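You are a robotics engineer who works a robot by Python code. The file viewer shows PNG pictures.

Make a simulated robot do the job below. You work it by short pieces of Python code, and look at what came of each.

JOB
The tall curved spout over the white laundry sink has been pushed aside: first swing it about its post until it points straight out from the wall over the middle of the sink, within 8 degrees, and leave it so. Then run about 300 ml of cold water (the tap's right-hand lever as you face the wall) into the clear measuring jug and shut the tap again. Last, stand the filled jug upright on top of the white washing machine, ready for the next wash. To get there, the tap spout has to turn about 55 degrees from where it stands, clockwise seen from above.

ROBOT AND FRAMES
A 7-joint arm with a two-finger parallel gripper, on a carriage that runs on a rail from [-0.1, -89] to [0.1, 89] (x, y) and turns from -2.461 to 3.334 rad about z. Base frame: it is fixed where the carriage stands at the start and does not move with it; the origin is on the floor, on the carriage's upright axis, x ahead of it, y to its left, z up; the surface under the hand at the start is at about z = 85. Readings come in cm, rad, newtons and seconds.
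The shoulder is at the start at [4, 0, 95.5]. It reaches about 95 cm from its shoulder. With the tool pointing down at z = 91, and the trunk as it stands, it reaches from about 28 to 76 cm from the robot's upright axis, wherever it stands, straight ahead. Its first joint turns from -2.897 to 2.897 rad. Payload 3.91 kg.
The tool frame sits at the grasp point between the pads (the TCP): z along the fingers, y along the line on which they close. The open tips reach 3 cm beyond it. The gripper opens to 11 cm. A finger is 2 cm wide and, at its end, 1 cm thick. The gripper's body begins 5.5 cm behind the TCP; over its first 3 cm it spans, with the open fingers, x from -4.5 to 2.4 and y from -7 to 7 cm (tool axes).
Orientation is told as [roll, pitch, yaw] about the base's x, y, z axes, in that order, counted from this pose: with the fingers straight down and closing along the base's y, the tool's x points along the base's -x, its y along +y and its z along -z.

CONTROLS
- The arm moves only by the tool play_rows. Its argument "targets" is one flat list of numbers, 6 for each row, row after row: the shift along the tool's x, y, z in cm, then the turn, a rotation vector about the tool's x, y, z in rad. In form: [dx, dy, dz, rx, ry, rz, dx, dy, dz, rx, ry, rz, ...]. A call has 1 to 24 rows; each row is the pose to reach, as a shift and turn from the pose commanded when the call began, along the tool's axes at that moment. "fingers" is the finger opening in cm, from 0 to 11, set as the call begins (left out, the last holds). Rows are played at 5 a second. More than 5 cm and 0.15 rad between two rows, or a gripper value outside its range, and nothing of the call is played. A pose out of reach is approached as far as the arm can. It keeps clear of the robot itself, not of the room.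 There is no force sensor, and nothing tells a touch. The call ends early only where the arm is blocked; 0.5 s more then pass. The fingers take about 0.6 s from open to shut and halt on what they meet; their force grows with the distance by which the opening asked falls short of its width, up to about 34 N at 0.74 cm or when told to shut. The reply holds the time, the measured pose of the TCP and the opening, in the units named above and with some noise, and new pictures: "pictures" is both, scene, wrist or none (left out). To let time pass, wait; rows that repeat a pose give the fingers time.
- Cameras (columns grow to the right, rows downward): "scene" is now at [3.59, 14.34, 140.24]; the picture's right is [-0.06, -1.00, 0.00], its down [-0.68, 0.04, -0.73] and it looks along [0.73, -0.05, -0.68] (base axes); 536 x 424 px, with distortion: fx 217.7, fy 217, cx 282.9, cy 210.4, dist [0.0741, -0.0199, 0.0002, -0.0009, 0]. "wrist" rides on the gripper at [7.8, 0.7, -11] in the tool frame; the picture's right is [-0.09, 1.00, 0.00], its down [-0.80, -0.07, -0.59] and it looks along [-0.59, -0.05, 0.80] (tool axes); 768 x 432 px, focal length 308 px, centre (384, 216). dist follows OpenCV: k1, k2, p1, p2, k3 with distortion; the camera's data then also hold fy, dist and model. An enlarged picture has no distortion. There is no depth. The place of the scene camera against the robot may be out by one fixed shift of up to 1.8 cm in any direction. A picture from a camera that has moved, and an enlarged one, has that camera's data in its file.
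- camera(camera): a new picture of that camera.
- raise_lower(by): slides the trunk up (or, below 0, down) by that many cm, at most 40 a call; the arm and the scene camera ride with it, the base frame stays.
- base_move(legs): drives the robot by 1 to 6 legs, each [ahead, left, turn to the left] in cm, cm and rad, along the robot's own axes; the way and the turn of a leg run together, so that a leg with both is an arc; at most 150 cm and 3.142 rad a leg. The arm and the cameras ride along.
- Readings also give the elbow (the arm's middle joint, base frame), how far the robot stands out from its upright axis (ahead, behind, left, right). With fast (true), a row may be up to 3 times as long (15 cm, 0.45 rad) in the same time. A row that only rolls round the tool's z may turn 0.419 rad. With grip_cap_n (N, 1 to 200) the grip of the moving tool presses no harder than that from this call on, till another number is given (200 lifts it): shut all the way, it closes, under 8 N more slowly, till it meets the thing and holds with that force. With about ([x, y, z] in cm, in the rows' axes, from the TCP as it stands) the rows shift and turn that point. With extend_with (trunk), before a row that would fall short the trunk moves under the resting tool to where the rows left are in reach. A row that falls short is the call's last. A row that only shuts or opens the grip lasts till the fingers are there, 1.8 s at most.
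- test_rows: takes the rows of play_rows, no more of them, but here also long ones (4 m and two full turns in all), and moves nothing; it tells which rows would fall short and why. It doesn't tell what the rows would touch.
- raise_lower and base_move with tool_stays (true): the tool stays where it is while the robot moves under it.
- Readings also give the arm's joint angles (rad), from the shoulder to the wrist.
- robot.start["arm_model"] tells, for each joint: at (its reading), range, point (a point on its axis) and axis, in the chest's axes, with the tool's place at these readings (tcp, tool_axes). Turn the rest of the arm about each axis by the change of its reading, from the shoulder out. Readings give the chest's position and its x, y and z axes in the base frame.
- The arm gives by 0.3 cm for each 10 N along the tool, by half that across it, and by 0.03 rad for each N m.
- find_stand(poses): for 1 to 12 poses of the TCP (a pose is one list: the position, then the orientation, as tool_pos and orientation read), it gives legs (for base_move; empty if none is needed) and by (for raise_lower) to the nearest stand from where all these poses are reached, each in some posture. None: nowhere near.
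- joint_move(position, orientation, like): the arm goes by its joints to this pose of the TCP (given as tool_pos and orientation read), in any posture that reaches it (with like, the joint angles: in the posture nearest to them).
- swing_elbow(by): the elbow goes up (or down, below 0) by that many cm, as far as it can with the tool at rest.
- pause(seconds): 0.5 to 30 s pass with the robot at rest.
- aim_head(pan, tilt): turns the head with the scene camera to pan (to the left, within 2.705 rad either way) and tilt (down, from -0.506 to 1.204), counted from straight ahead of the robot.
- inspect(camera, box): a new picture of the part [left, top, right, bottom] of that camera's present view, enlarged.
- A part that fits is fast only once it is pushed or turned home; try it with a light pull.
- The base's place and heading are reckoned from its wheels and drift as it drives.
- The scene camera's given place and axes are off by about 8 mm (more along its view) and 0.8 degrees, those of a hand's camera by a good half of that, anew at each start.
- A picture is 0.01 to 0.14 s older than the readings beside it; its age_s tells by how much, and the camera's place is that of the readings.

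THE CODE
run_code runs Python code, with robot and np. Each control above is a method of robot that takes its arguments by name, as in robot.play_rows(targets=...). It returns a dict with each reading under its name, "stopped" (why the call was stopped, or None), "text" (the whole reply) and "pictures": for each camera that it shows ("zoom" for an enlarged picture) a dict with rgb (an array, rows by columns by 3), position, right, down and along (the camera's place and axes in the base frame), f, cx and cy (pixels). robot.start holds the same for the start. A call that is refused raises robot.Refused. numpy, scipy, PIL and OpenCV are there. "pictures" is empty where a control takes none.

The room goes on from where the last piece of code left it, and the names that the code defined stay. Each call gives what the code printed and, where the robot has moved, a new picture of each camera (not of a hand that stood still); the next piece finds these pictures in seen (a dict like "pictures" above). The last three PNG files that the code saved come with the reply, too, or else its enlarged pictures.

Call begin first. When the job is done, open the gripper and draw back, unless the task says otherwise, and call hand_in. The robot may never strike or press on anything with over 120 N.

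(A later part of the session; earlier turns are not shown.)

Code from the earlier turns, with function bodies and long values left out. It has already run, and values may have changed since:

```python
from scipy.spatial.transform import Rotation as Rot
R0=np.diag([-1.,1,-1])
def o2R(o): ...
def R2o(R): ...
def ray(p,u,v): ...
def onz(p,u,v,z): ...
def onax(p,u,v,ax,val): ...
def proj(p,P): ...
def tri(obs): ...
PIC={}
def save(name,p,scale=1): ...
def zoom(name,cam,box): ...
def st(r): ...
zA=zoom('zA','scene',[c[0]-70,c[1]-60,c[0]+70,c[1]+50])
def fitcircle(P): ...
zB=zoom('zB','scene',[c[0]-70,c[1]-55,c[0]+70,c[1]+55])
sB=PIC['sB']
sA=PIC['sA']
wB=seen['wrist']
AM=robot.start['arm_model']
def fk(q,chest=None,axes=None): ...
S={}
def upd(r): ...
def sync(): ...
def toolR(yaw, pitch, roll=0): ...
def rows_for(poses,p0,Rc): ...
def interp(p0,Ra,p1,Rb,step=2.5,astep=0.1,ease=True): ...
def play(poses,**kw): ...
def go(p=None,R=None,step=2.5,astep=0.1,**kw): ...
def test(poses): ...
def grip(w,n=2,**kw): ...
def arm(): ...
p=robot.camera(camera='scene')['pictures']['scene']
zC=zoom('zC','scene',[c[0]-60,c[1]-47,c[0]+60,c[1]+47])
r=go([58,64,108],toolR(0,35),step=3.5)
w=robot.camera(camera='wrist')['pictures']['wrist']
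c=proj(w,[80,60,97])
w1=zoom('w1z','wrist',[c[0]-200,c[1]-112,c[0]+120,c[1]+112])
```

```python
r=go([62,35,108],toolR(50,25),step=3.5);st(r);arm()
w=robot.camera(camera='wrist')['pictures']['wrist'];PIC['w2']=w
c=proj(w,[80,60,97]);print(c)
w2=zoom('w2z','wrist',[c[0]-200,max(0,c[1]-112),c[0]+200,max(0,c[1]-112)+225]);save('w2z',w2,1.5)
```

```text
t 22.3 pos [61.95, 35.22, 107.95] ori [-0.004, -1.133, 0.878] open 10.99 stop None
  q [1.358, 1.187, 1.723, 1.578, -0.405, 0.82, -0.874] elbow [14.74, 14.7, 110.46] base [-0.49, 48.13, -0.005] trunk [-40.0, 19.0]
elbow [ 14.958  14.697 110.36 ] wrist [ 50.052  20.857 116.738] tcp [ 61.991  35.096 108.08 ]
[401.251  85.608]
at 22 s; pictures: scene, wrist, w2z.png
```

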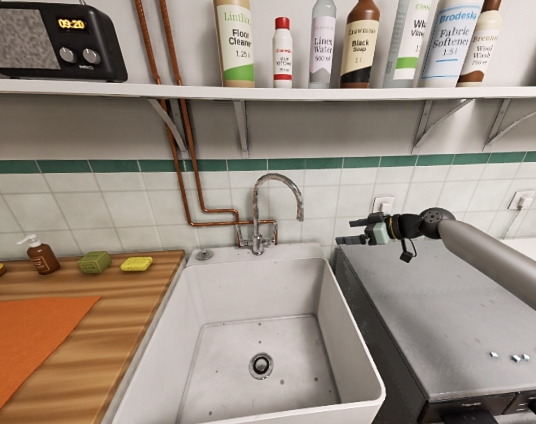

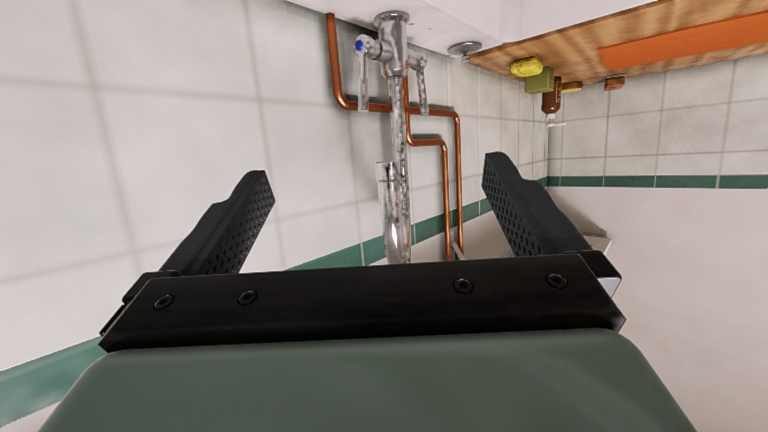

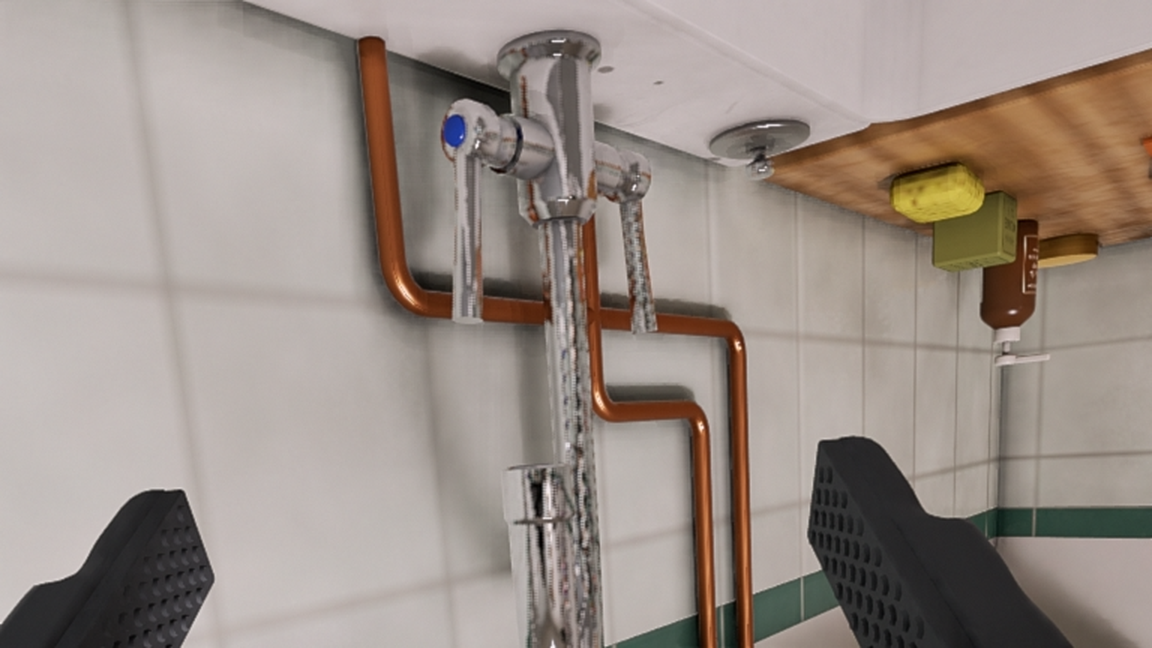

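```python
F={'Rtip':((648,417),(468,319),(597,405)),'Ltip':((981,389),(645,330),(264,421)),'blue':((633,229),(454,130),(597,563)),'spot1':((884,83),(605,69),(357,671)),'spot2':((981,63),(658,83),(271,685)),'collar':((804,280),(562,217),(437,515)),'base':((793,100),(549,57),(444,664))}
for n,(a,b,c) in F.items():
    X,e=tri([(w1,a[0]/1.5,a[1]/1.5),(w2,b[0]/1.5,b[1]/1.5)])
    print(n,X,e,'scene ray at that x',onax(zC,c[0]/2,c[1]/2,0,X[0]))
print('nozzle',tri([(w2,534/1.5,468/1.5),(zC,821/2,383/2)]))
print(onz(w2,534/1.5,468/1.5,106.4),onax(w2,534/1.5,468/1.5,0,72.4))
print(proj(PIC['w1'],[72.4,48.7,106.4]))
print({a:b for a,b in zC.items() if a!='rgb'})
print({a:b for a,b in w1.items() if a!='rgb'},PIC['w1']['position'],PIC['w1']['along'])
print({a:b for a,b in w2.items() if a!='rgb'},PIC['w2']['position'],PIC['w2']['along'])
```

```text
Rtip [84.504 57.009 99.554] [0.14, 0.14] scene ray at that x [84.504 57.015 99.225]
Ltip [84.501 71.865 99.586] [0.08, 0.08] scene ray at that x [84.501 72.289 99.272]
blue [84.369 57.062 91.22 ] [0.15, 0.15] scene ray at that x [84.369 57.161 90.57 ]
spot1 [83.982 68.589 86.213] [0.11, 0.11] scene ray at that x [83.982 69.005 85.371]
spot2 [83.273 72.639 86.231] [0.12, 0.12] scene ray at that x [83.273 73.089 85.387]
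collar [84.336 64.475 94.153] [0.09, 0.09] scene ray at that x [84.336 64.692 93.817]
base [84.546 64.611 86.294] [0.19, 0.19] scene ray at that x [84.546 64.797 85.047]
nozzle (array([ 73.29 ,  48.576, 106.319]), [0.32, 0.32])
[ 68.861  43.335 106.4  ] [ 72.4    47.312 106.548]
[227.907 203.431]
{'position': array([  5.07,  62.01, 143.59]), 'right': array([-0.104, -0.995,  0.   ]), 'down': array([-0.433,  0.045, -0.9  ]), 'along': array([ 0.895, -0.093, -0.435]), 'f': 977.2, 'cx': 333.6, 'cy': 145.5, 'age_s': 0.026}
{'position': array([ 44.55,  64.67, 108.08]), 'right': array([0.054, 0.995, 0.078]), 'down': array([-0.026, -0.077,  0.997]), 'along': array([ 0.998, -0.056,  0.022]), 'f': 594.3, 'cx': 522.9, 'cy': 412.7, 'age_s': 0.041} [ 44.55  64.67 108.08] [ 0.998 -0.056  0.022]
{'position': array([ 52.89,  25.39, 105.73]), 'right': array([-0.741,  0.667,  0.078]), 'down': array([-0.075, -0.198,  0.977]), 'along': array([0.667, 0.718, 0.197]), 'f': 591.7, 'cx': 351.4, 'cy': 414.7, 'age_s': 0.032} [ 52.89  25.39 105.73] [0.667 0.718 0.197]
at 22 s; pictures: none, as the robot has not moved
```

```python
POST=np.array([84.4,64.5,0]);RS=19.25
def sp_pose(a,back=0,z=109.3,pitch=20):
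    u=np.array([np.cos(np.radians(a)),np.sin(np.radians(a)),0]);R=toolR(a,pitch)
    return POST-RS*u+np.array([0,0,z])-back*R[:,2],R
test([sp_pose(55.2,6),sp_pose(55.2)]+[sp_pose(a) for a in np.linspace(50,0,11)]+[sp_pose(0,8)])
r=go(*sp_pose(55.2,5.5),fingers=7);st(r)
w=robot.camera(camera='wrist')['pictures']['wrist'];PIC['w3']=w
w3=zoom('w3z','wrist',[230,40,550,280]);save('w3z',w3,1.5)
p=PIC['sC'];c=proj(p,[72,47,109]);z=zoom('z3','scene',[c[0]-45,c[1]-36,c[0]+45,c[1]+36]);save('z3',z,2)
for sx in (-1,1):
  for sy in (-1,1): print(sx,sy,proj(w3,S['p']+S['R']@np.array([sx,sy*3.5,3]))*1.5)
print('nozzle pred',proj(w3,[73.4,48.7,106.4])*1.5)
```

```text
every row is in reach
t 24.6 pos [70.42, 44.4, 111.1] ori [0.008, -1.221, 0.953] open 6.99 stop None
  q [1.031, 1.19, 1.686, 1.328, -0.382, 0.812, -0.888] elbow [25.12, 19.92, 109.88] base [-0.49, 48.13, -0.005] trunk [-40.0, 19.0]
-1 -1 [390.403 411.365]
-1 1 [741.56  384.936]
1 -1 [368.114 320.696]
1 1 [746.2   290.024]
nozzle pred [549.051 159.734]
at 25 s; pictures: scene, wrist, w3z.png, z3.png
```

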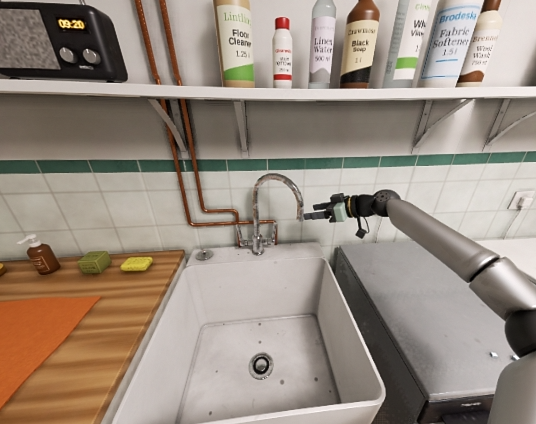

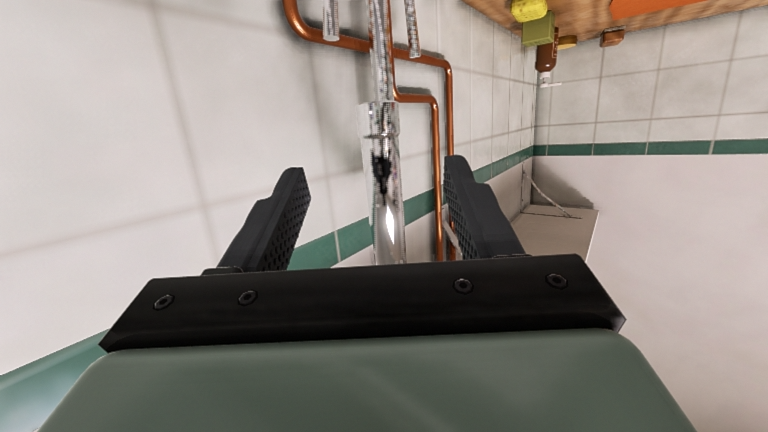

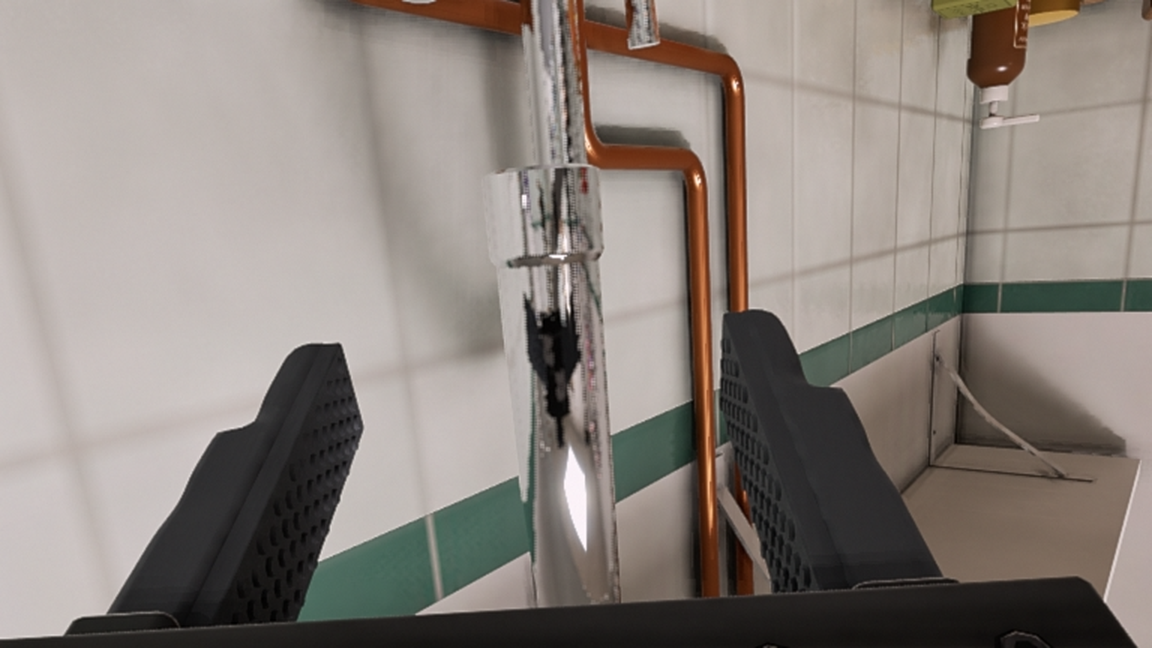

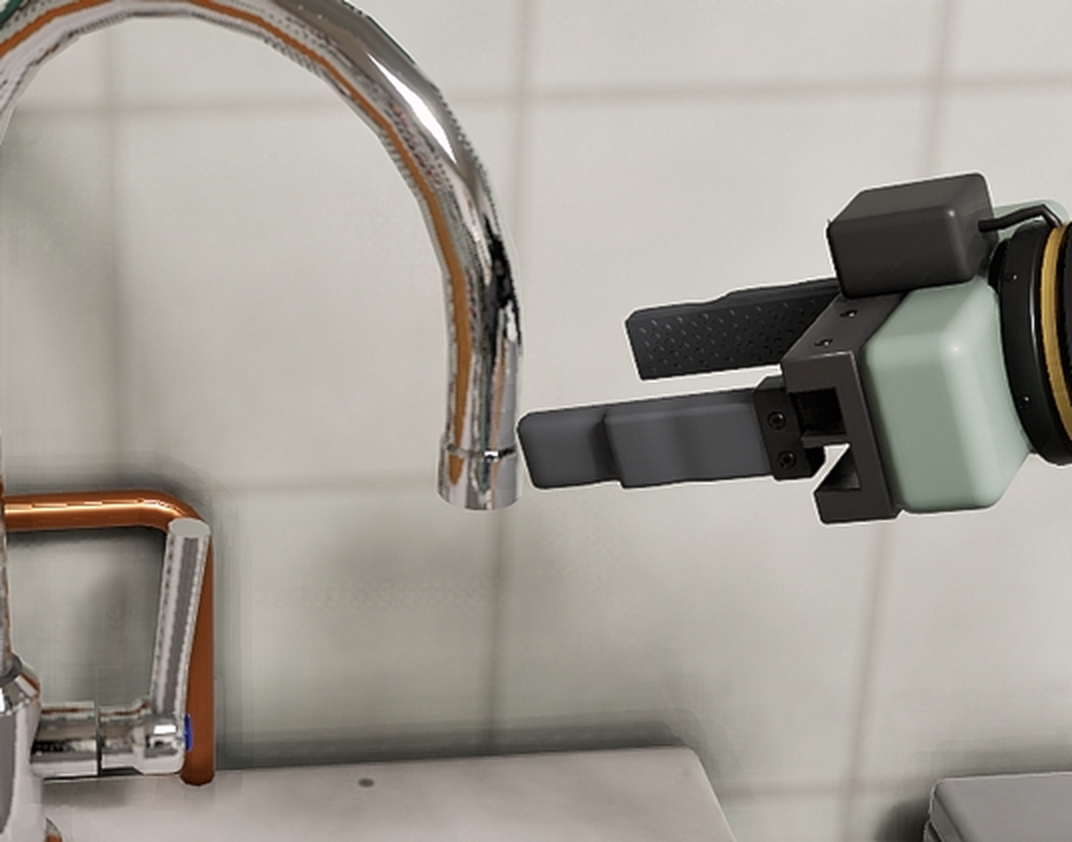

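```python
def wc(p):
    q=dict(p);q['position']=np.array(p['position'])+0.33*np.array(p['right'])-0.25*np.array(p['down']);return q
for sx in (-1,1):
  for sy in (-1,1): print(sx,sy,proj(wc(w3),S['p']+S['R']@np.array([sx,sy*3.5,3]))*1.5)
for n,(a,b,c) in F.items():
    X,e=tri([(wc(w1),a[0]/1.5,a[1]/1.5),(wc(w2),b[0]/1.5,b[1]/1.5)])
    print(n,X,e,'scene ray at that x',onax(zC,c[0]/2,c[1]/2,0,X[0]))
print('Ltip',tri([(wc(w1),981/1.5,389/1.5),(wc(w3),645/1.5,45/1.5)]))
print('nozzle',tri([(wc(w3),543/1.5,172/1.5),(zC,821/2,383/2)]))
print('nozzle',tri([(wc(w2),534/1.5,468/1.5),(zC,821/2,383/2)]))
```

```text
-1 -1 [373.97  423.814]
-1 1 [724.761 397.661]
1 -1 [350.427 334.095]
1 1 [728.088 303.745]
Rtip [84.388 57.383 99.338] [0.12, 0.12] scene ray at that x [84.388 57.023 99.289]
Ltip [84.308 72.175 99.385] [0.05, 0.05] scene ray at that x [84.308 72.264 99.38 ]
blue [84.26  57.43  91.001] [0.1, 0.1] scene ray at that x [84.26  57.168 90.643]
spot1 [83.827 68.919 86.021] [0.05, 0.05] scene ray at that x [83.827 68.991 85.486]
spot2 [83.101 72.95  86.049] [0.06, 0.06] scene ray at that x [83.101 73.064 85.515]
collar [84.187 64.823 93.949] [0.05, 0.05] scene ray at that x [84.187 64.687 93.911]
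base [84.409 64.956 86.091] [0.13, 0.13] scene ray at that x [84.409 64.792 85.149]
Ltip (array([84.406, 72.202, 99.42 ]), [0.11, 0.11])
nozzle (array([ 73.039,  48.695, 106.293]), [0.16, 0.16])
nozzle (array([ 73.051,  48.679, 106.254]), [0.14, 0.14])
at 25 s; pictures: none, as the robot has not moved
```

```python
POST=np.array([84.25,64.8,0]);RS=19.5
r=go(*sp_pose(55.2,0),step=1.5);st(r)
r=grip(0,n=8,grip_cap_n=12);st(r)
r=play([sp_pose(a) for a in [54.7,53.7,52.2,50.5,48.5,46.5,45,44,43.5]]);st(r);print(S['cp'])
p=PIC['sC'];c=proj(p,[72,54,105]);z=zoom('z4','scene',[c[0]-55,c[1]-43,c[0]+55,c[1]+43]);save('z4',z,2)
```

```text
t 26.2 pos [73.22, 48.81, 109.31] ori [0.006, -1.221, 0.953] open 6.99 stop None
  q [0.923, 1.213, 1.651, 1.299, -0.436, 0.747, -0.855] elbow [28.42, 21.8, 109.18] base [-0.49, 48.13, -0.005] trunk [-40.0, 19.0]
t 31.2 pos [73.22, 48.8, 109.31] ori [0.005, -1.221, 0.954] open 2.29 stop None
  q [0.923, 1.213, 1.651, 1.3, -0.438, 0.747, -0.855] elbow [28.42, 21.8, 109.18] base [-0.49, 48.13, -0.005] trunk [-40.0, 19.0]
t 33.3 pos [70.25, 51.33, 109.3] ori [0.003, -1.222, 0.758] open 2.29 stop None
  q [1.037, 1.018, 1.553, 1.599, -0.445, 0.382, -0.613] elbow [23.69, 22.2, 115.46] base [-0.49, 48.13, -0.005] trunk [-40.0, 19.0]
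[ 70.105  51.377 109.3  ]
at 33 s; pictures: scene, wrist, z4.png
```

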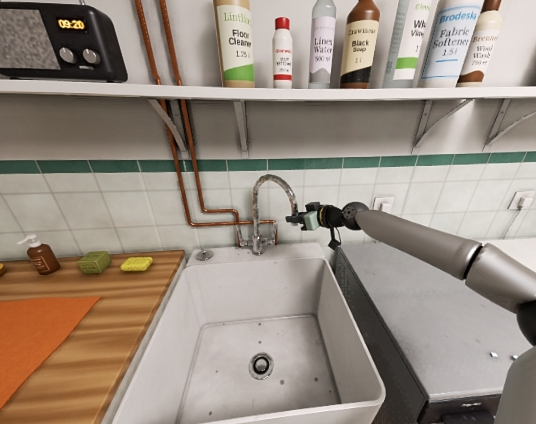

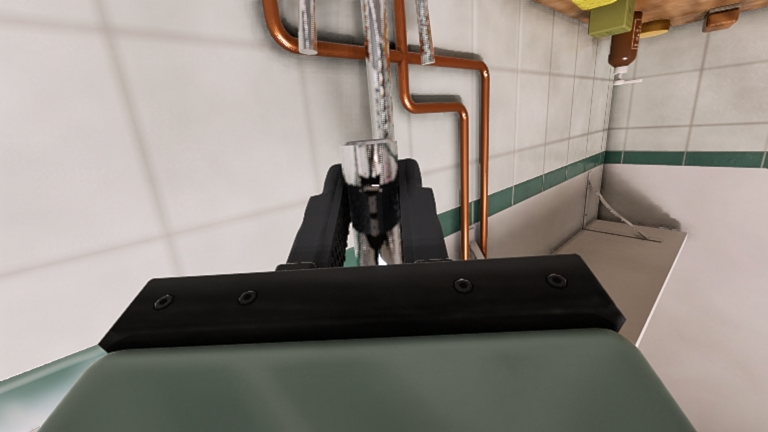

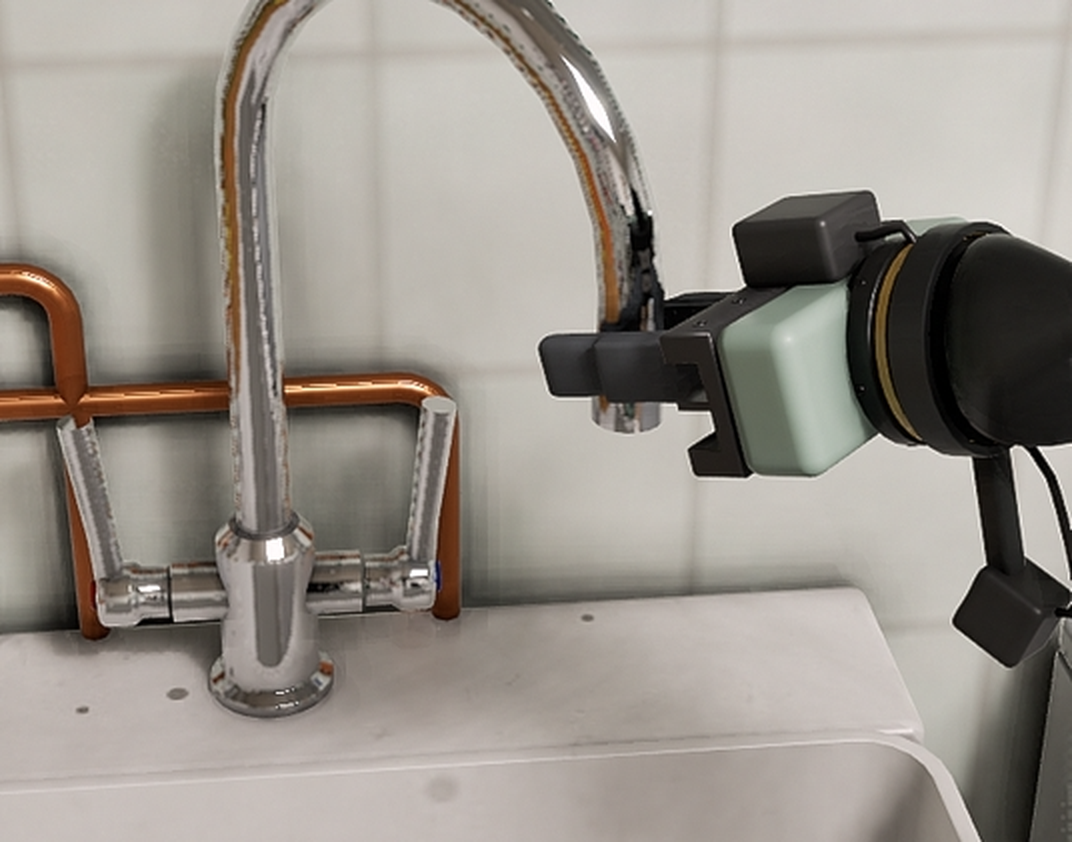

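```python
r=play([sp_pose(a) for a in np.r_[43,42,np.arange(40.5,22,-1.5),21.5,21]]);st(r);print(S['cp'])
r=play([sp_pose(a) for a in np.r_[20.5,np.arange(19.5,1,-1.5),0.5,0]]);st(r);print(S['cp']);arm()
```

```text
t 36.9 pos [65.94, 58.03, 109.32] ori [0.002, -1.225, 0.361] open 2.29 stop None
  q [0.82, 0.365, 1.075, 1.918, -0.124, -0.157, -0.223] elbow [16.97, 39.39, 130.21] base [-0.49, 48.13, -0.005] trunk [-40.0, 19.0]
[ 66.045  57.812 109.3  ]
t 40.6 pos [64.66, 64.87, 109.39] ori [0.0, -1.22, -0.001] open 2.29 stop None
  q [-0.176, 0.223, 0.244, 1.895, 1.173, -0.44, -1.04] elbow [15.49, 51.15, 131.7] base [-0.49, 48.13, -0.005] trunk [-40.0, 19.0]
[ 64.75  64.8  109.3 ]
elbow [ 15.7    51.12  131.892] wrist [ 45.474  64.928 116.625] tcp [ 64.719  64.903 109.563]
at 41 s; pictures: scene, wrist
```

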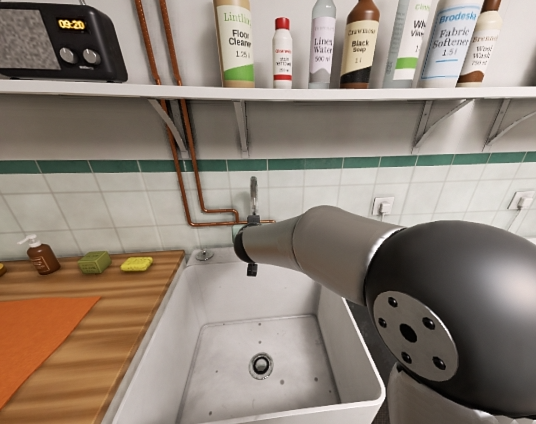

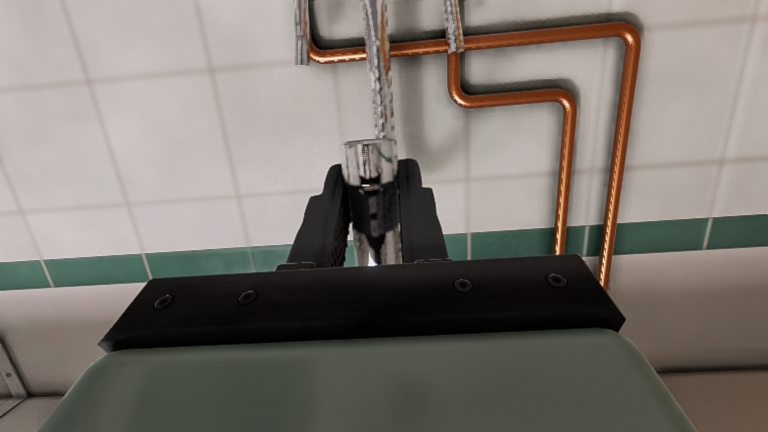

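```python
r=grip(7,n=5);st(r)
r=go(*sp_pose(0,10),step=2);st(r)
w=robot.camera(camera='wrist')['pictures']['wrist'];PIC['w4']=w
w4=zoom('w4z','wrist',[230,10,550,250]);save('w4z',w4,1.5)
```

```text
t 41.9 pos [64.89, 64.88, 109.5] ori [0.0, -1.22, -0.003] open 6.97 stop None
  q [-0.176, 0.227, 0.243, 1.89, 1.178, -0.44, -1.047] elbow [15.8, 51.09, 131.89] base [-0.49, 48.13, -0.005] trunk [-40.0, 19.0]
t 44.0 pos [55.14, 64.87, 112.78] ori [0.0, -1.22, -0.003] open 6.97 stop None
  q [-0.213, -0.033, 0.267, 2.098, 1.37, -0.454, -1.161] elbow [6.35, 49.8, 133.7] base [-0.49, 48.13, -0.005] trunk [-40.0, 19.0]
at 44 s; pictures: scene, wrist, w4z.png
```

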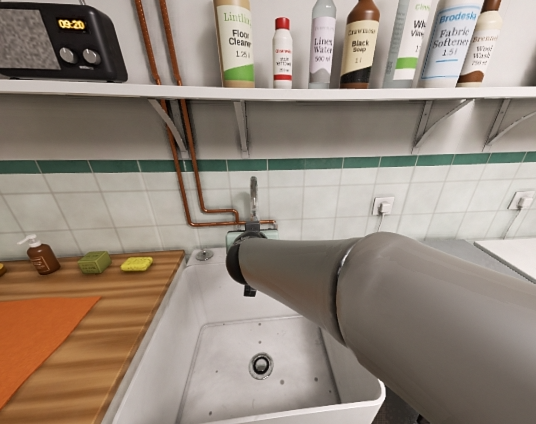

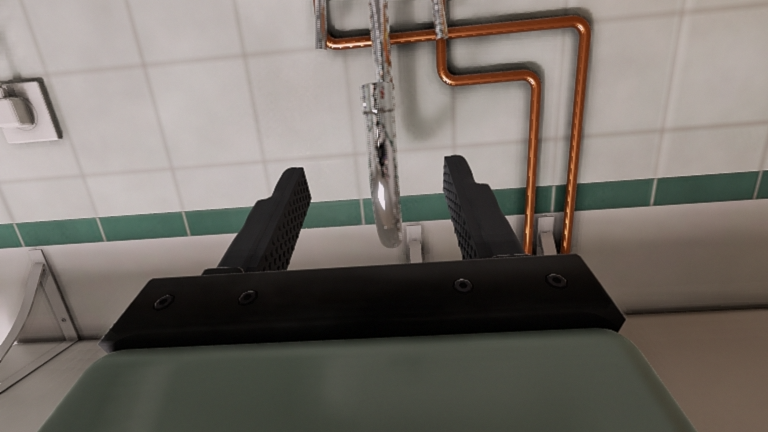

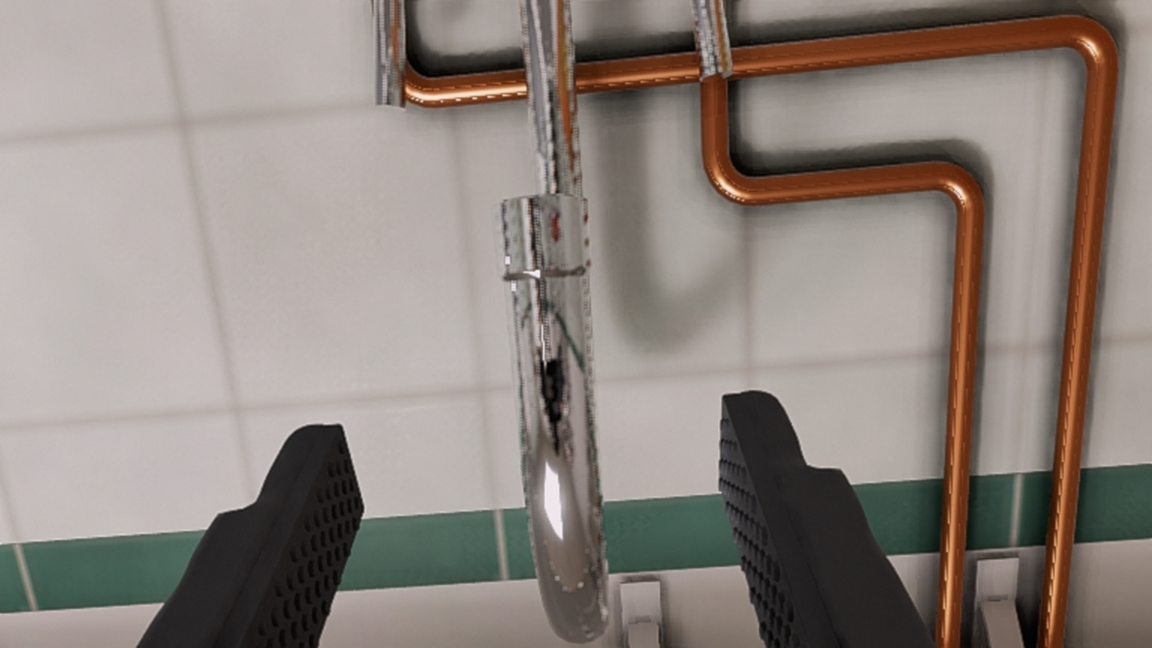

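```python
print(onax(wc(w4),542/1.5,200/1.5,0,64.75))
r=go([50,42,116],toolR(-5,20),step=3);st(r)
r=upd(robot.joint_move(position=[42,46,108],orientation=[0,0,0],like=[0.05,0.1,0,1.5,0,1.6,0]));st(r);sync();arm()
```

```text
[ 64.75   64.999 106.378]
t 46.7 pos [49.96, 42.25, 116.21] ori [0.003, -1.224, -0.085] open 6.97 stop None
  q [-0.188, -0.321, -0.272, 2.253, 0.939, -0.045, -1.014] elbow [-3.7, 45.63, 132.78] base [-0.49, 48.13, -0.005] trunk [-40.0, 19.0]
t 49.1 pos [42.1, 45.91, 108.04] ori [-0.003, -0.001, 0.002] open 6.97 stop None
  q [0.016, -0.044, -0.035, 1.859, -0.003, 1.325, -0.059] elbow [6.18, 47.87, 133.5] base [-0.49, 48.13, -0.005] trunk [-40.0, 19.0]
elbow [  6.163  48.005 133.68 ] wrist [ 41.953  46.011 128.645] tcp [ 41.989  46.002 108.145]
at 50 s; pictures: scene, wrist
```

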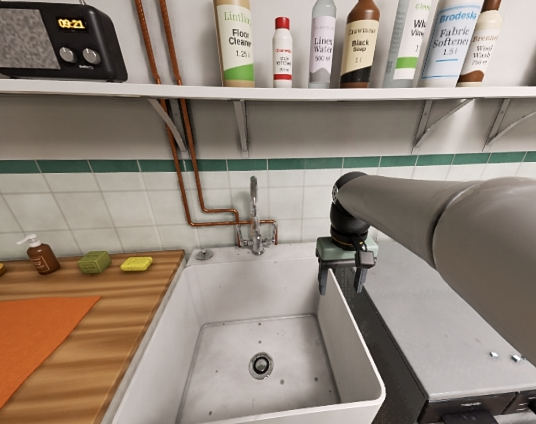

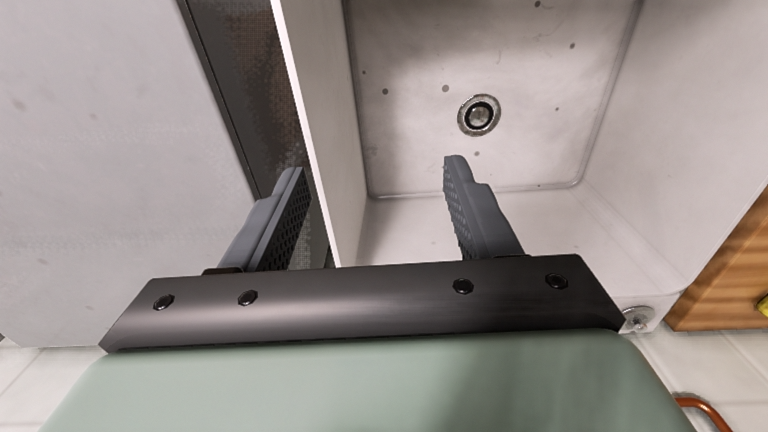

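```python
S['cR']=o2R([0,0,0]) if False else S['cR']
r=go([48,52,92],o2R([0,0,0]),step=3,fingers=11);st(r)
wa=zoom('wa','wrist',[300,20,620,200]);save('wa',wa,1.5)
p=PIC['sC'];c=proj(p,[60,65,54]);zS=zoom('zS','scene',[c[0]-60,c[1]-47,c[0]+60,c[1]+47]);save('zS',zS,2)
r=go([48,76,92],step=3);st(r)
wb=zoom('wb','wrist',[150,30,470,210]);save('wb',wb,1.5)
```

```text
t 52.0 pos [47.79, 52.05, 92.0] ori [0.0, -0.001, -0.002] open 10.96 stop None
  q [-0.068, 0.248, 0.03, 1.976, -0.01, 0.916, 0.101] elbow [17.26, 48.92, 131.66] base [-0.49, 48.13, -0.005] trunk [-40.0, 19.0]
t 54.6 pos [47.83, 76.22, 92.01] ori [-0.002, -0.001, -0.002] open 10.96 stop None
  q [-0.463, 0.438, 0.147, 1.696, -0.075, 1.012, 0.635] elbow [21.12, 56.94, 128.46] base [-0.49, 48.13, -0.005] trunk [-40.0, 19.0]
at 55 s; pictures: scene, wrist, wa.png, zS.png, wb.png
```

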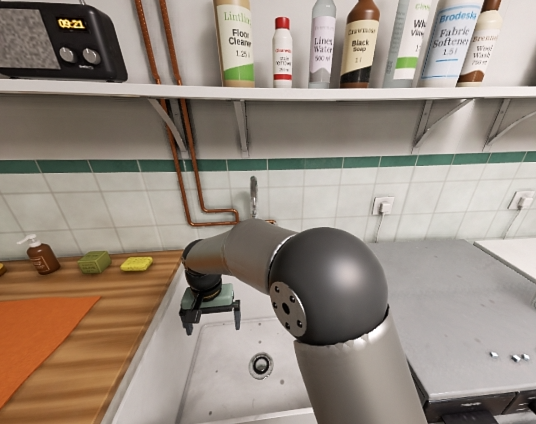

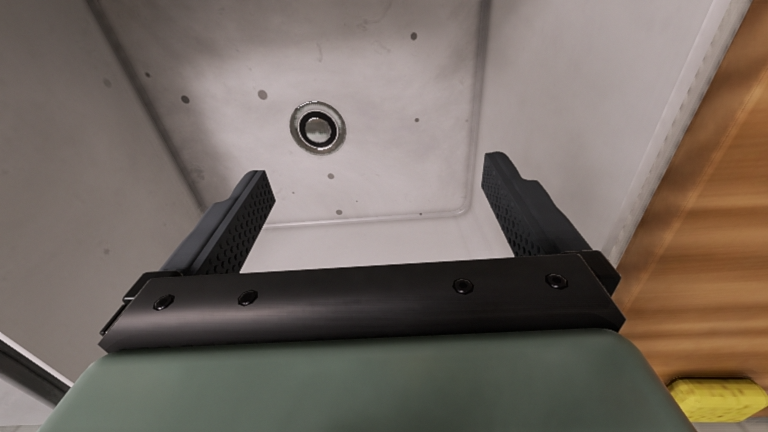

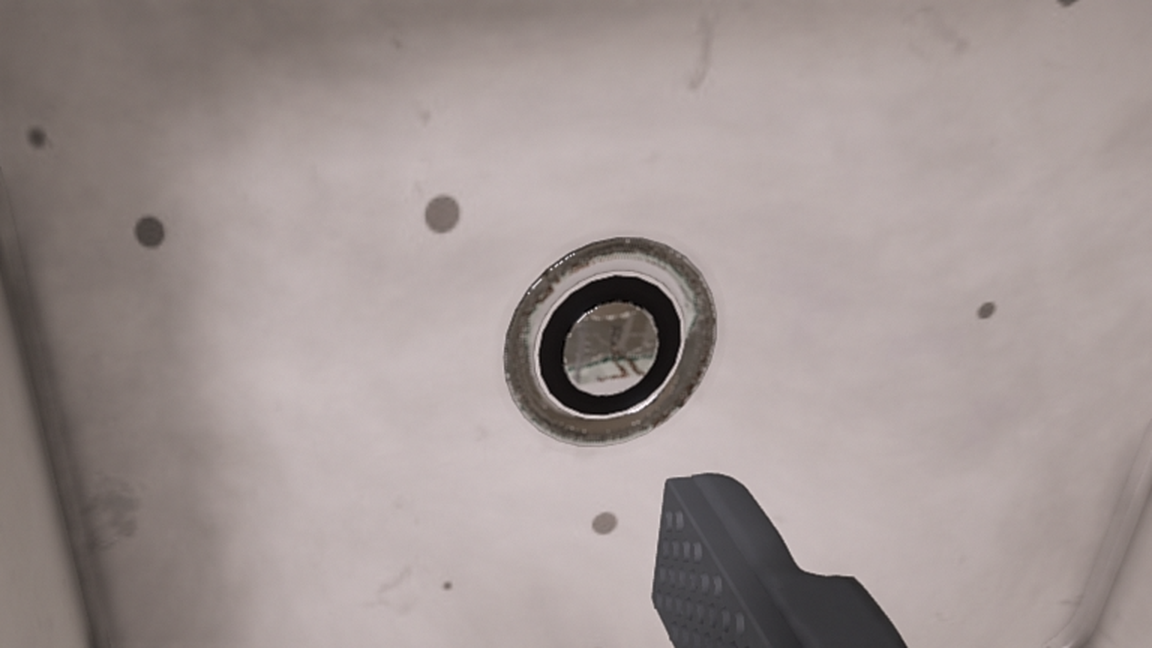

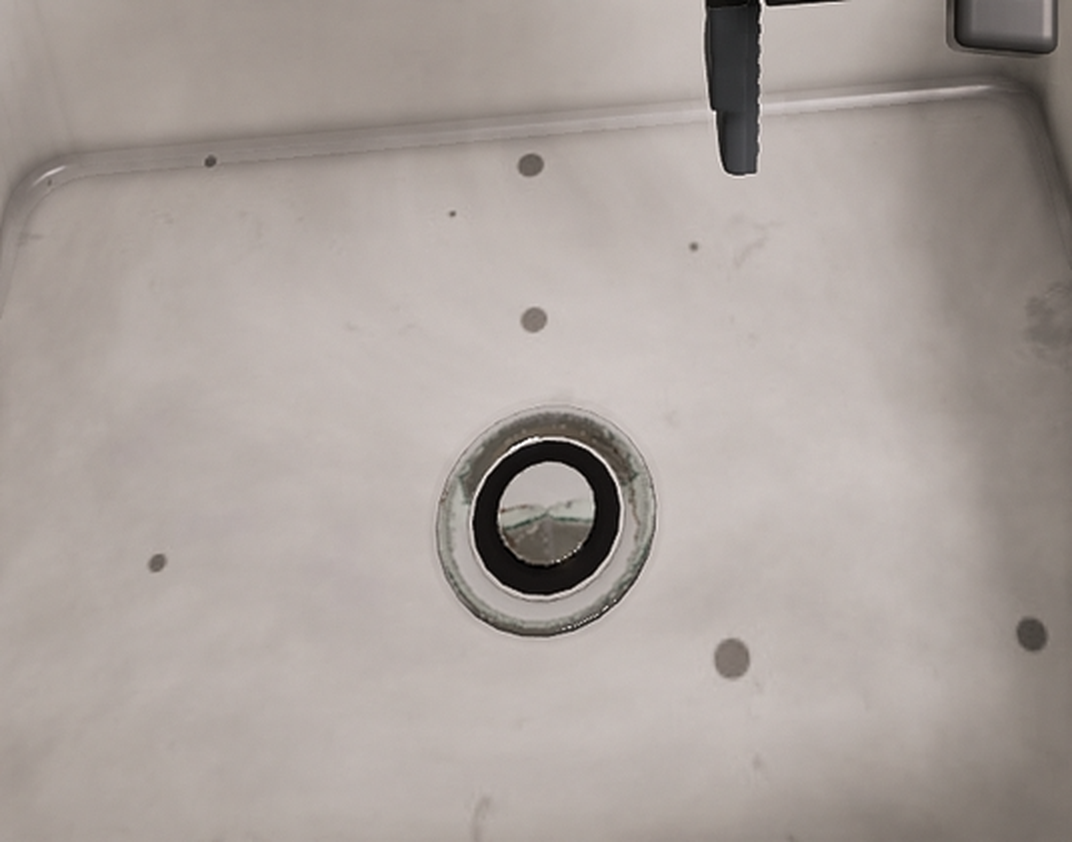

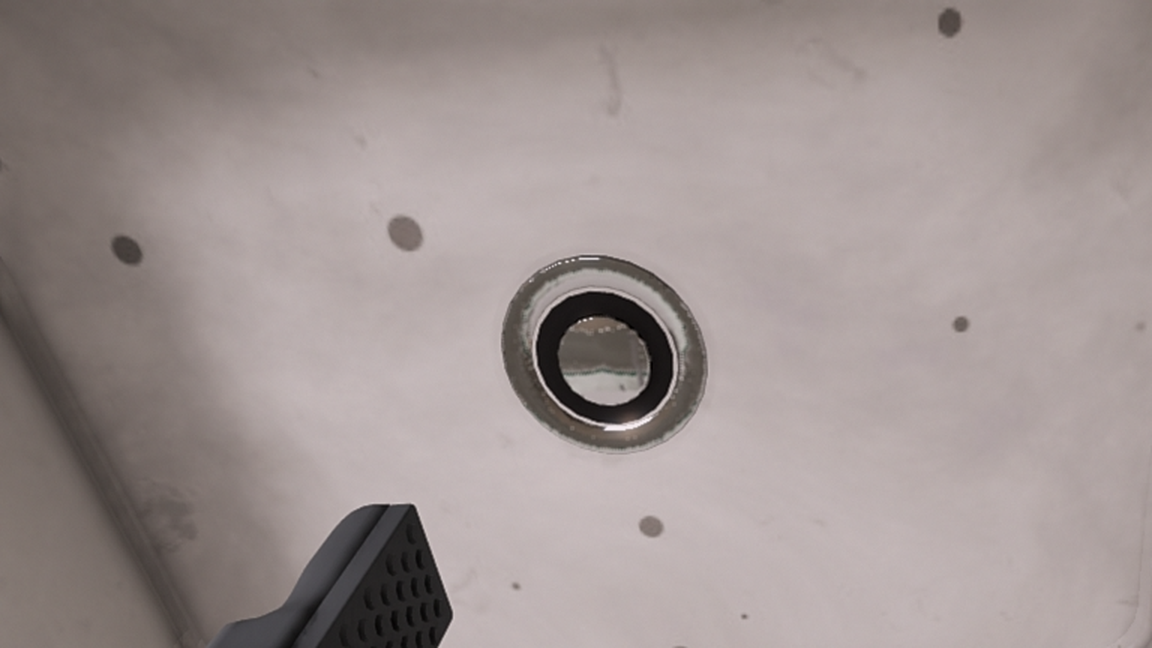

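```python
G={'s1':((150,231),(127,250),(1031,634)),'s2':((442,214),(405,233),(731,658)),'s3':((604,523),(651,526),(534,320)),'s4':((986,310),(961,324),(157,563)),'s5':((448,586),(516,586),(694,247)),'drain':((610,346),(604,357),(547,518))}
for n,(a,b,c) in G.items():
    X,e=tri([(wc(wa),a[0]/1.5,a[1]/1.5),(wc(wb),b[0]/1.5,b[1]/1.5)])
    print(n,X,e,'scene',onz(zS,c[0]/2,c[1]/2,X[2]))
print(fitcircle([onz(wc(wa),u/1.5,v/1.5,54) for u,v in [(503,360),(625,237),(717,325),(595,446)]]))
sC=PIC['sC']
for u,v in [(384,392),(378,407),(326,259),(185,262),(250,408)]: print(onz(sC,u,v,86))
r=go([44,50,108],step=3);st(r)
```

```text
s1 [50.613 45.799 54.824] [0.09, 0.09] scene [49.418 45.545 54.824]
s2 [51.03  57.731 54.854] [0.11, 0.11] scene [49.798 57.631 54.854]
s3 [65.692 65.251 54.859] [0.11, 0.11] scene [64.561 65.269 54.859]
s4 [56.979 80.739 54.936] [0.1, 0.1] scene [55.705 80.895 54.936]
s5 [68.448 57.727 54.952] [0.12, 0.12] scene [67.318 57.636 54.952]
drain [57.01  64.877 55.017] [0.13, 0.13] scene [55.751 64.819 55.017]
(array([57.573, 65.098]), np.float64(4.65764001128089), array([ 0.016, -0.017,  0.017, -0.016]))
[30.173 37.126 86.   ]
[27.825 39.735 86.   ]
[75.575 36.739 86.   ]
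[79.983 93.792 86.   ]
[30.264 66.217 86.   ]
t 57.8 pos [43.99, 50.02, 107.98] ori [0.0, -0.001, -0.002] open 10.96 stop None
  q [-0.087, 0.007, -0.037, 1.805, 0.0, 1.328, 0.049] elbow [8.02, 48.37, 133.53] base [-0.49, 48.13, -0.005] trunk [-40.0, 19.0]
at 58 s; pictures: scene, wrist
```

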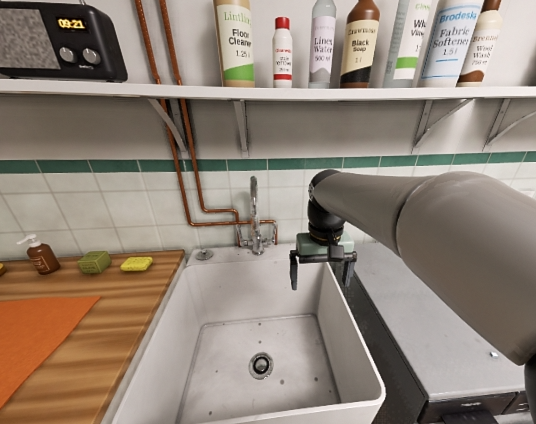

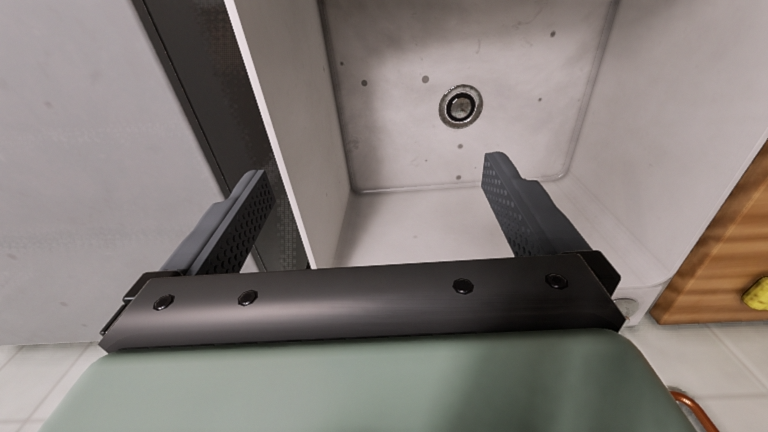

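```python
r=go([40,44,120],step=3);st(r)
r=upd(robot.base_move(legs=[[0,-62,0]]));st(r)
r=upd(robot.aim_head(pan=-0.45,tilt=0.75));sync();st(S['r'])
```

```text
t 59.8 pos [39.89, 44.0, 119.91] ori [0.0, -0.003, -0.002] open 10.96 stop None
  q [-0.017, -0.089, -0.113, 1.574, -0.01, 1.651, -0.099] elbow [4.46, 47.67, 133.49] base [-0.49, 48.13, -0.005] trunk [-40.0, 19.0]
t 63.3 pos [39.86, -18.15, 119.86] ori [0.0, -0.003, 0.013] open 10.96 stop None
  q [-0.017, -0.087, -0.113, 1.574, -0.01, 1.651, -0.099] elbow [4.46, -15.07, 133.64] base [-0.17, -14.67, 0.011] trunk [-40.0, 19.0]
t 65.1 pos [39.83, -18.23, 119.86] ori [0.0, -0.003, 0.013] open 10.96 stop None
  q [-0.017, -0.087, -0.113, 1.574, -0.01, 1.651, -0.099] elbow [4.46, -15.07, 133.64] base [-0.18, -14.71, 0.011] trunk [-40.0, 19.0]
at 65 s; pictures: scene, wrist
```

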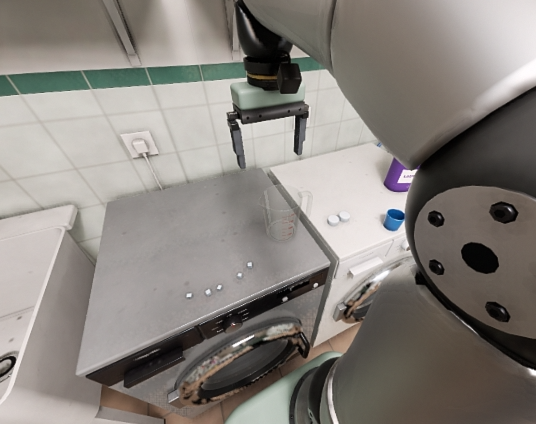

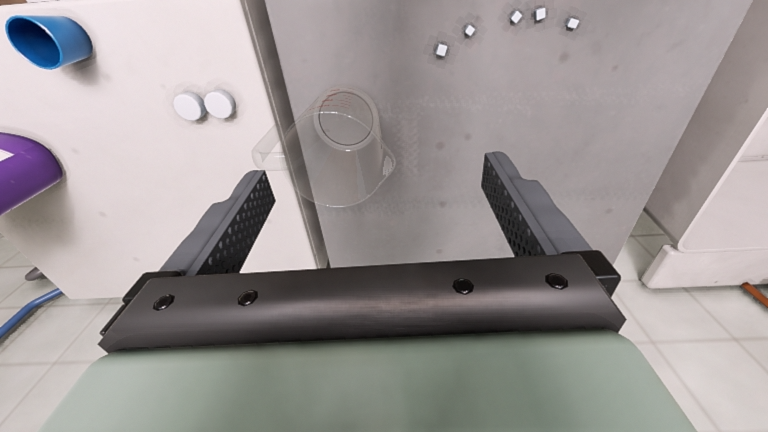

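```python
ja=zoom('ja','wrist',[220,75,460,215]);save('ja',ja,1.5)
r=go([45,-33,111],o2R([0,0,0]),step=2.5);st(r)
w=robot.camera(camera='wrist')['pictures']['wrist'];c=proj(w,[47,-25.5,94]);print(c)
jb=zoom('jb','wrist',[c[0]-170,0,c[0]+170,200]);save('jb',jb,1.5)
```

```text
t 67.6 pos [45.04, -32.88, 110.95] ori [0.0, -0.002, 0.005] open 10.96 stop None
  q [0.175, 0.136, -0.293, 1.574, 0.042, 1.436, -0.463] elbow [12.3, -17.18, 132.57] base [-0.18, -14.71, 0.011] trunk [-40.0, 19.0]
[466.742 113.339]
at 68 s; pictures: scene, wrist, ja.png, jb.png
```

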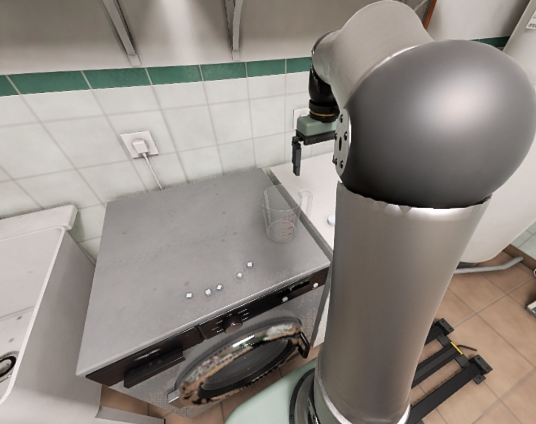

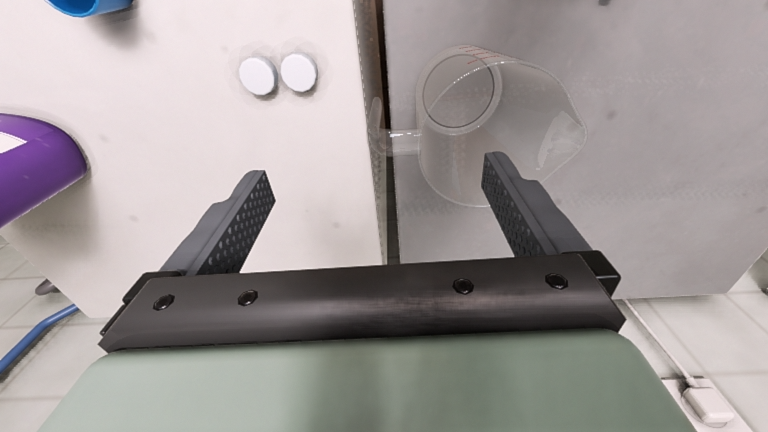

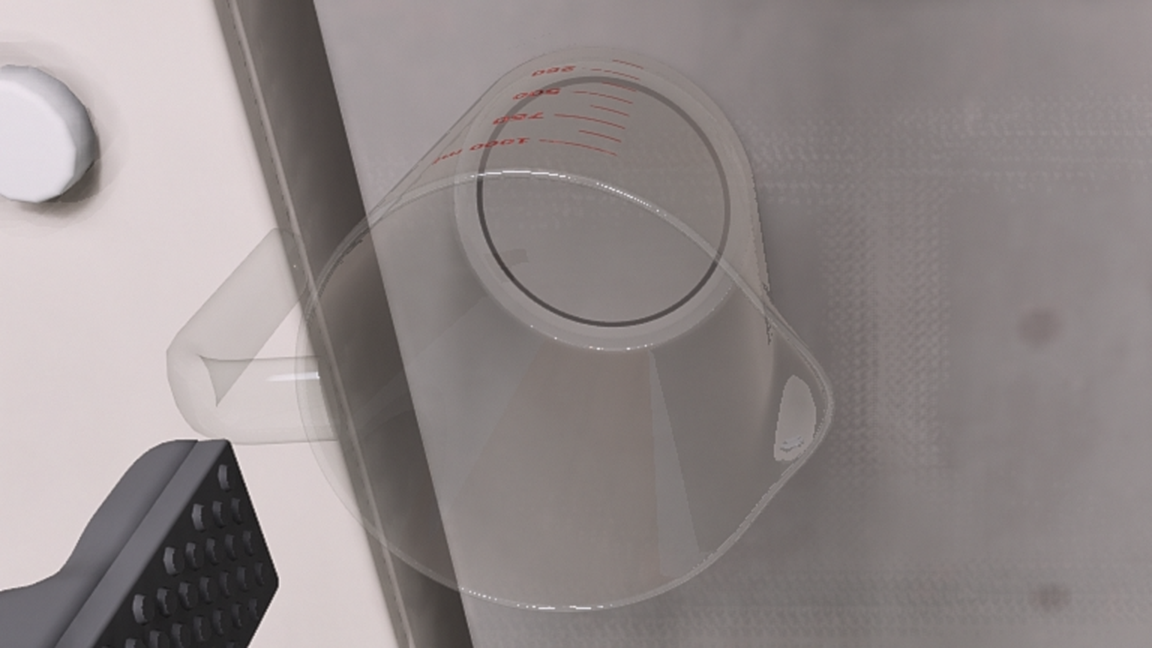

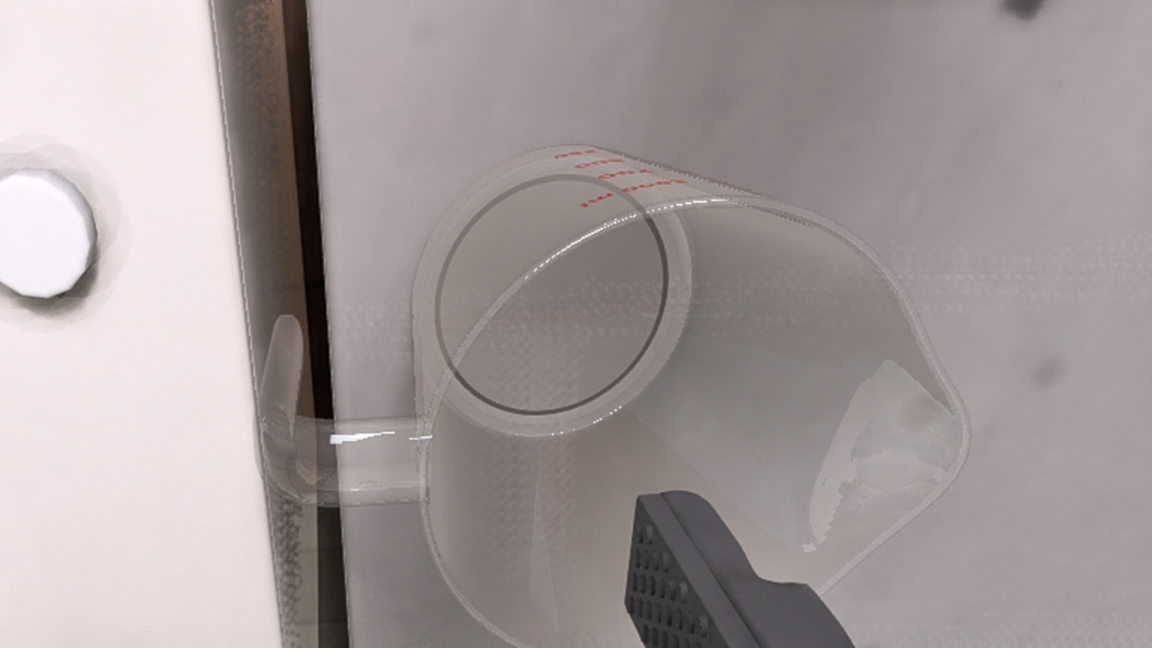

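```python
from scipy.optimize import least_squares
def fit3(views,x0):
    def res(x):
        out=[]
        for p,pts,s in views:
            for u,v in pts:
                P=onz(p,u/s,v/s,x[2]);out.append(np.hypot(P[0]-x[0],P[1]-x[1])-x[3])
        return np.array(out)
    r=least_squares(res,x0);return r.x,np.abs(r.fun).max()
print('foot',fit3([(wc(ja),[(479,190),(590,79),(728,210),(610,325),(520,289),(690,115)],1.5),(wc(jb),[(437,305),(565,176),(667,280),(538,413),(630,372),(470,220)],1.5)],[47,-25,85,4]))
print('rim',fit3([(wc(ja),[(520,173),(610,189),(410,196),(345,245),(297,370),(370,535),(470,594),(565,608),(660,592)],1.5),(wc(jb),[(530,276),(600,230),(715,201),(800,213),(465,347),(424,480),(460,597)],1.5)],[47,-25,100,5.8]))
print('spout',tri([(wc(ja),832/1.5,405/1.5),(wc(jb),969/1.5,438/1.5)]))
print('handle low',tri([(wc(ja),285/1.5,240/1.5),(wc(jb),287/1.5,328/1.5)]))
print('stain',tri([(wc(ja),1040/1.5,326/1.5),(wc(jb),1045/1.5,372/1.5)]))
print('handle',[onz(wc(jb),u/1.5,v/1.5,99) for u,v in [(380,420),(380,504),(260,450)]],[onz(wc(ja),u/1.5,v/1.5,99) for u,v in [(280,358),(280,443),(168,360)]])
w=seen['wrist'];PIC['wW']=w
for n,(u,v) in dict(tab1=(298,72),tab2=(257,77),bottle=(85,170),wbl=(380,300),wbr=(90,318)).items(): print(n,onz(wc(w),u,v,85.5))
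```

```text
foot (array([ 47.541, -24.102,  84.663,   4.112]), np.float64(0.09525748391573785))
rim (array([ 47.482, -24.215,  99.323,   5.856]), np.float64(0.08932189429584003))
spout (array([ 47.481, -17.111,  99.513]), [0.15, 0.15])
handle low (array([ 46.67 , -33.554,  88.038]), [0.05, 0.05])
stain (array([ 48.717, -11.104,  92.849]), [0.24, 0.24])
handle [array([ 45.914, -31.039,  99.   ]), array([ 48.1  , -31.128,  99.   ]), array([ 46.425, -33.987,  99.   ])] [array([ 45.681, -30.31 ,  99.   ]), array([ 47.941, -30.958,  99.   ]), array([ 45.533, -33.02 ,  99.   ])]
tab1 [ 43.612 -41.999  85.5  ]
tab2 [ 43.74  -46.661  85.5  ]
bottle [ 53.13  -73.262  85.5  ]
wbl [ 83.333 -36.53   85.5  ]
wbr [ 84.026 -93.627  85.5  ]
at 68 s; pictures: none, as the robot has not moved
```

```python
JC=np.array([47.5,-24.15,85.0])
def jug_grip(C,ang=-5,zrel=12.5):
    # ang: direction (deg) from the gripped wall to the jug centre
    u=np.array([np.cos(np.radians(ang)),np.sin(np.radians(ang)),0])
    zt=np.array([0,0,-1.])*np.cos(np.radians(3.3))+u*np.sin(np.radians(3.3))
    yt=u*np.cos(np.radians(3.3))+np.array([0,0,1.])*np.sin(np.radians(3.3))
    xt=np.cross(yt,zt)
    return np.array(C)-u*5.74+np.array([0,0,zrel]),np.c_[xt,yt,zt]
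pg,Rg=jug_grip(JC);print(pg,Rg,R2o(Rg))
r=go(pg-Rg[:,2]*9,Rg,step=2.5,astep=0.13,fingers=4.5);st(r)
z=zoom('g1','wrist',[220,40,560,260]);save('g1',z,1.5)
p=robot.camera(camera='scene')['pictures']['scene'];c=proj(p,[44,-24,99]);z2=zoom('g2','scene',[c[0]-45,c[1]-40,c[0]+45,c[1]+40]);save('g2',z2,2)
```

```text
[ 41.782 -23.65   97.5  ] [[ 0.087  0.995  0.057]
 [ 0.996 -0.087 -0.005]
 [-0.     0.058 -0.998]] [ 0.058  0.    -1.658]
t 71.3 pos [41.34, -23.4, 106.66] ori [0.057, 0.0, -1.661] open 5.58 stop None
  q [0.026, -0.059, -0.211, 1.918, -0.005, 1.225, 1.438] elbow [5.28, -15.53, 133.27] base [-0.18, -14.71, 0.011] trunk [-40.0, 19.0]
at 72 s; pictures: scene, wrist, g1.png, g2.png
```

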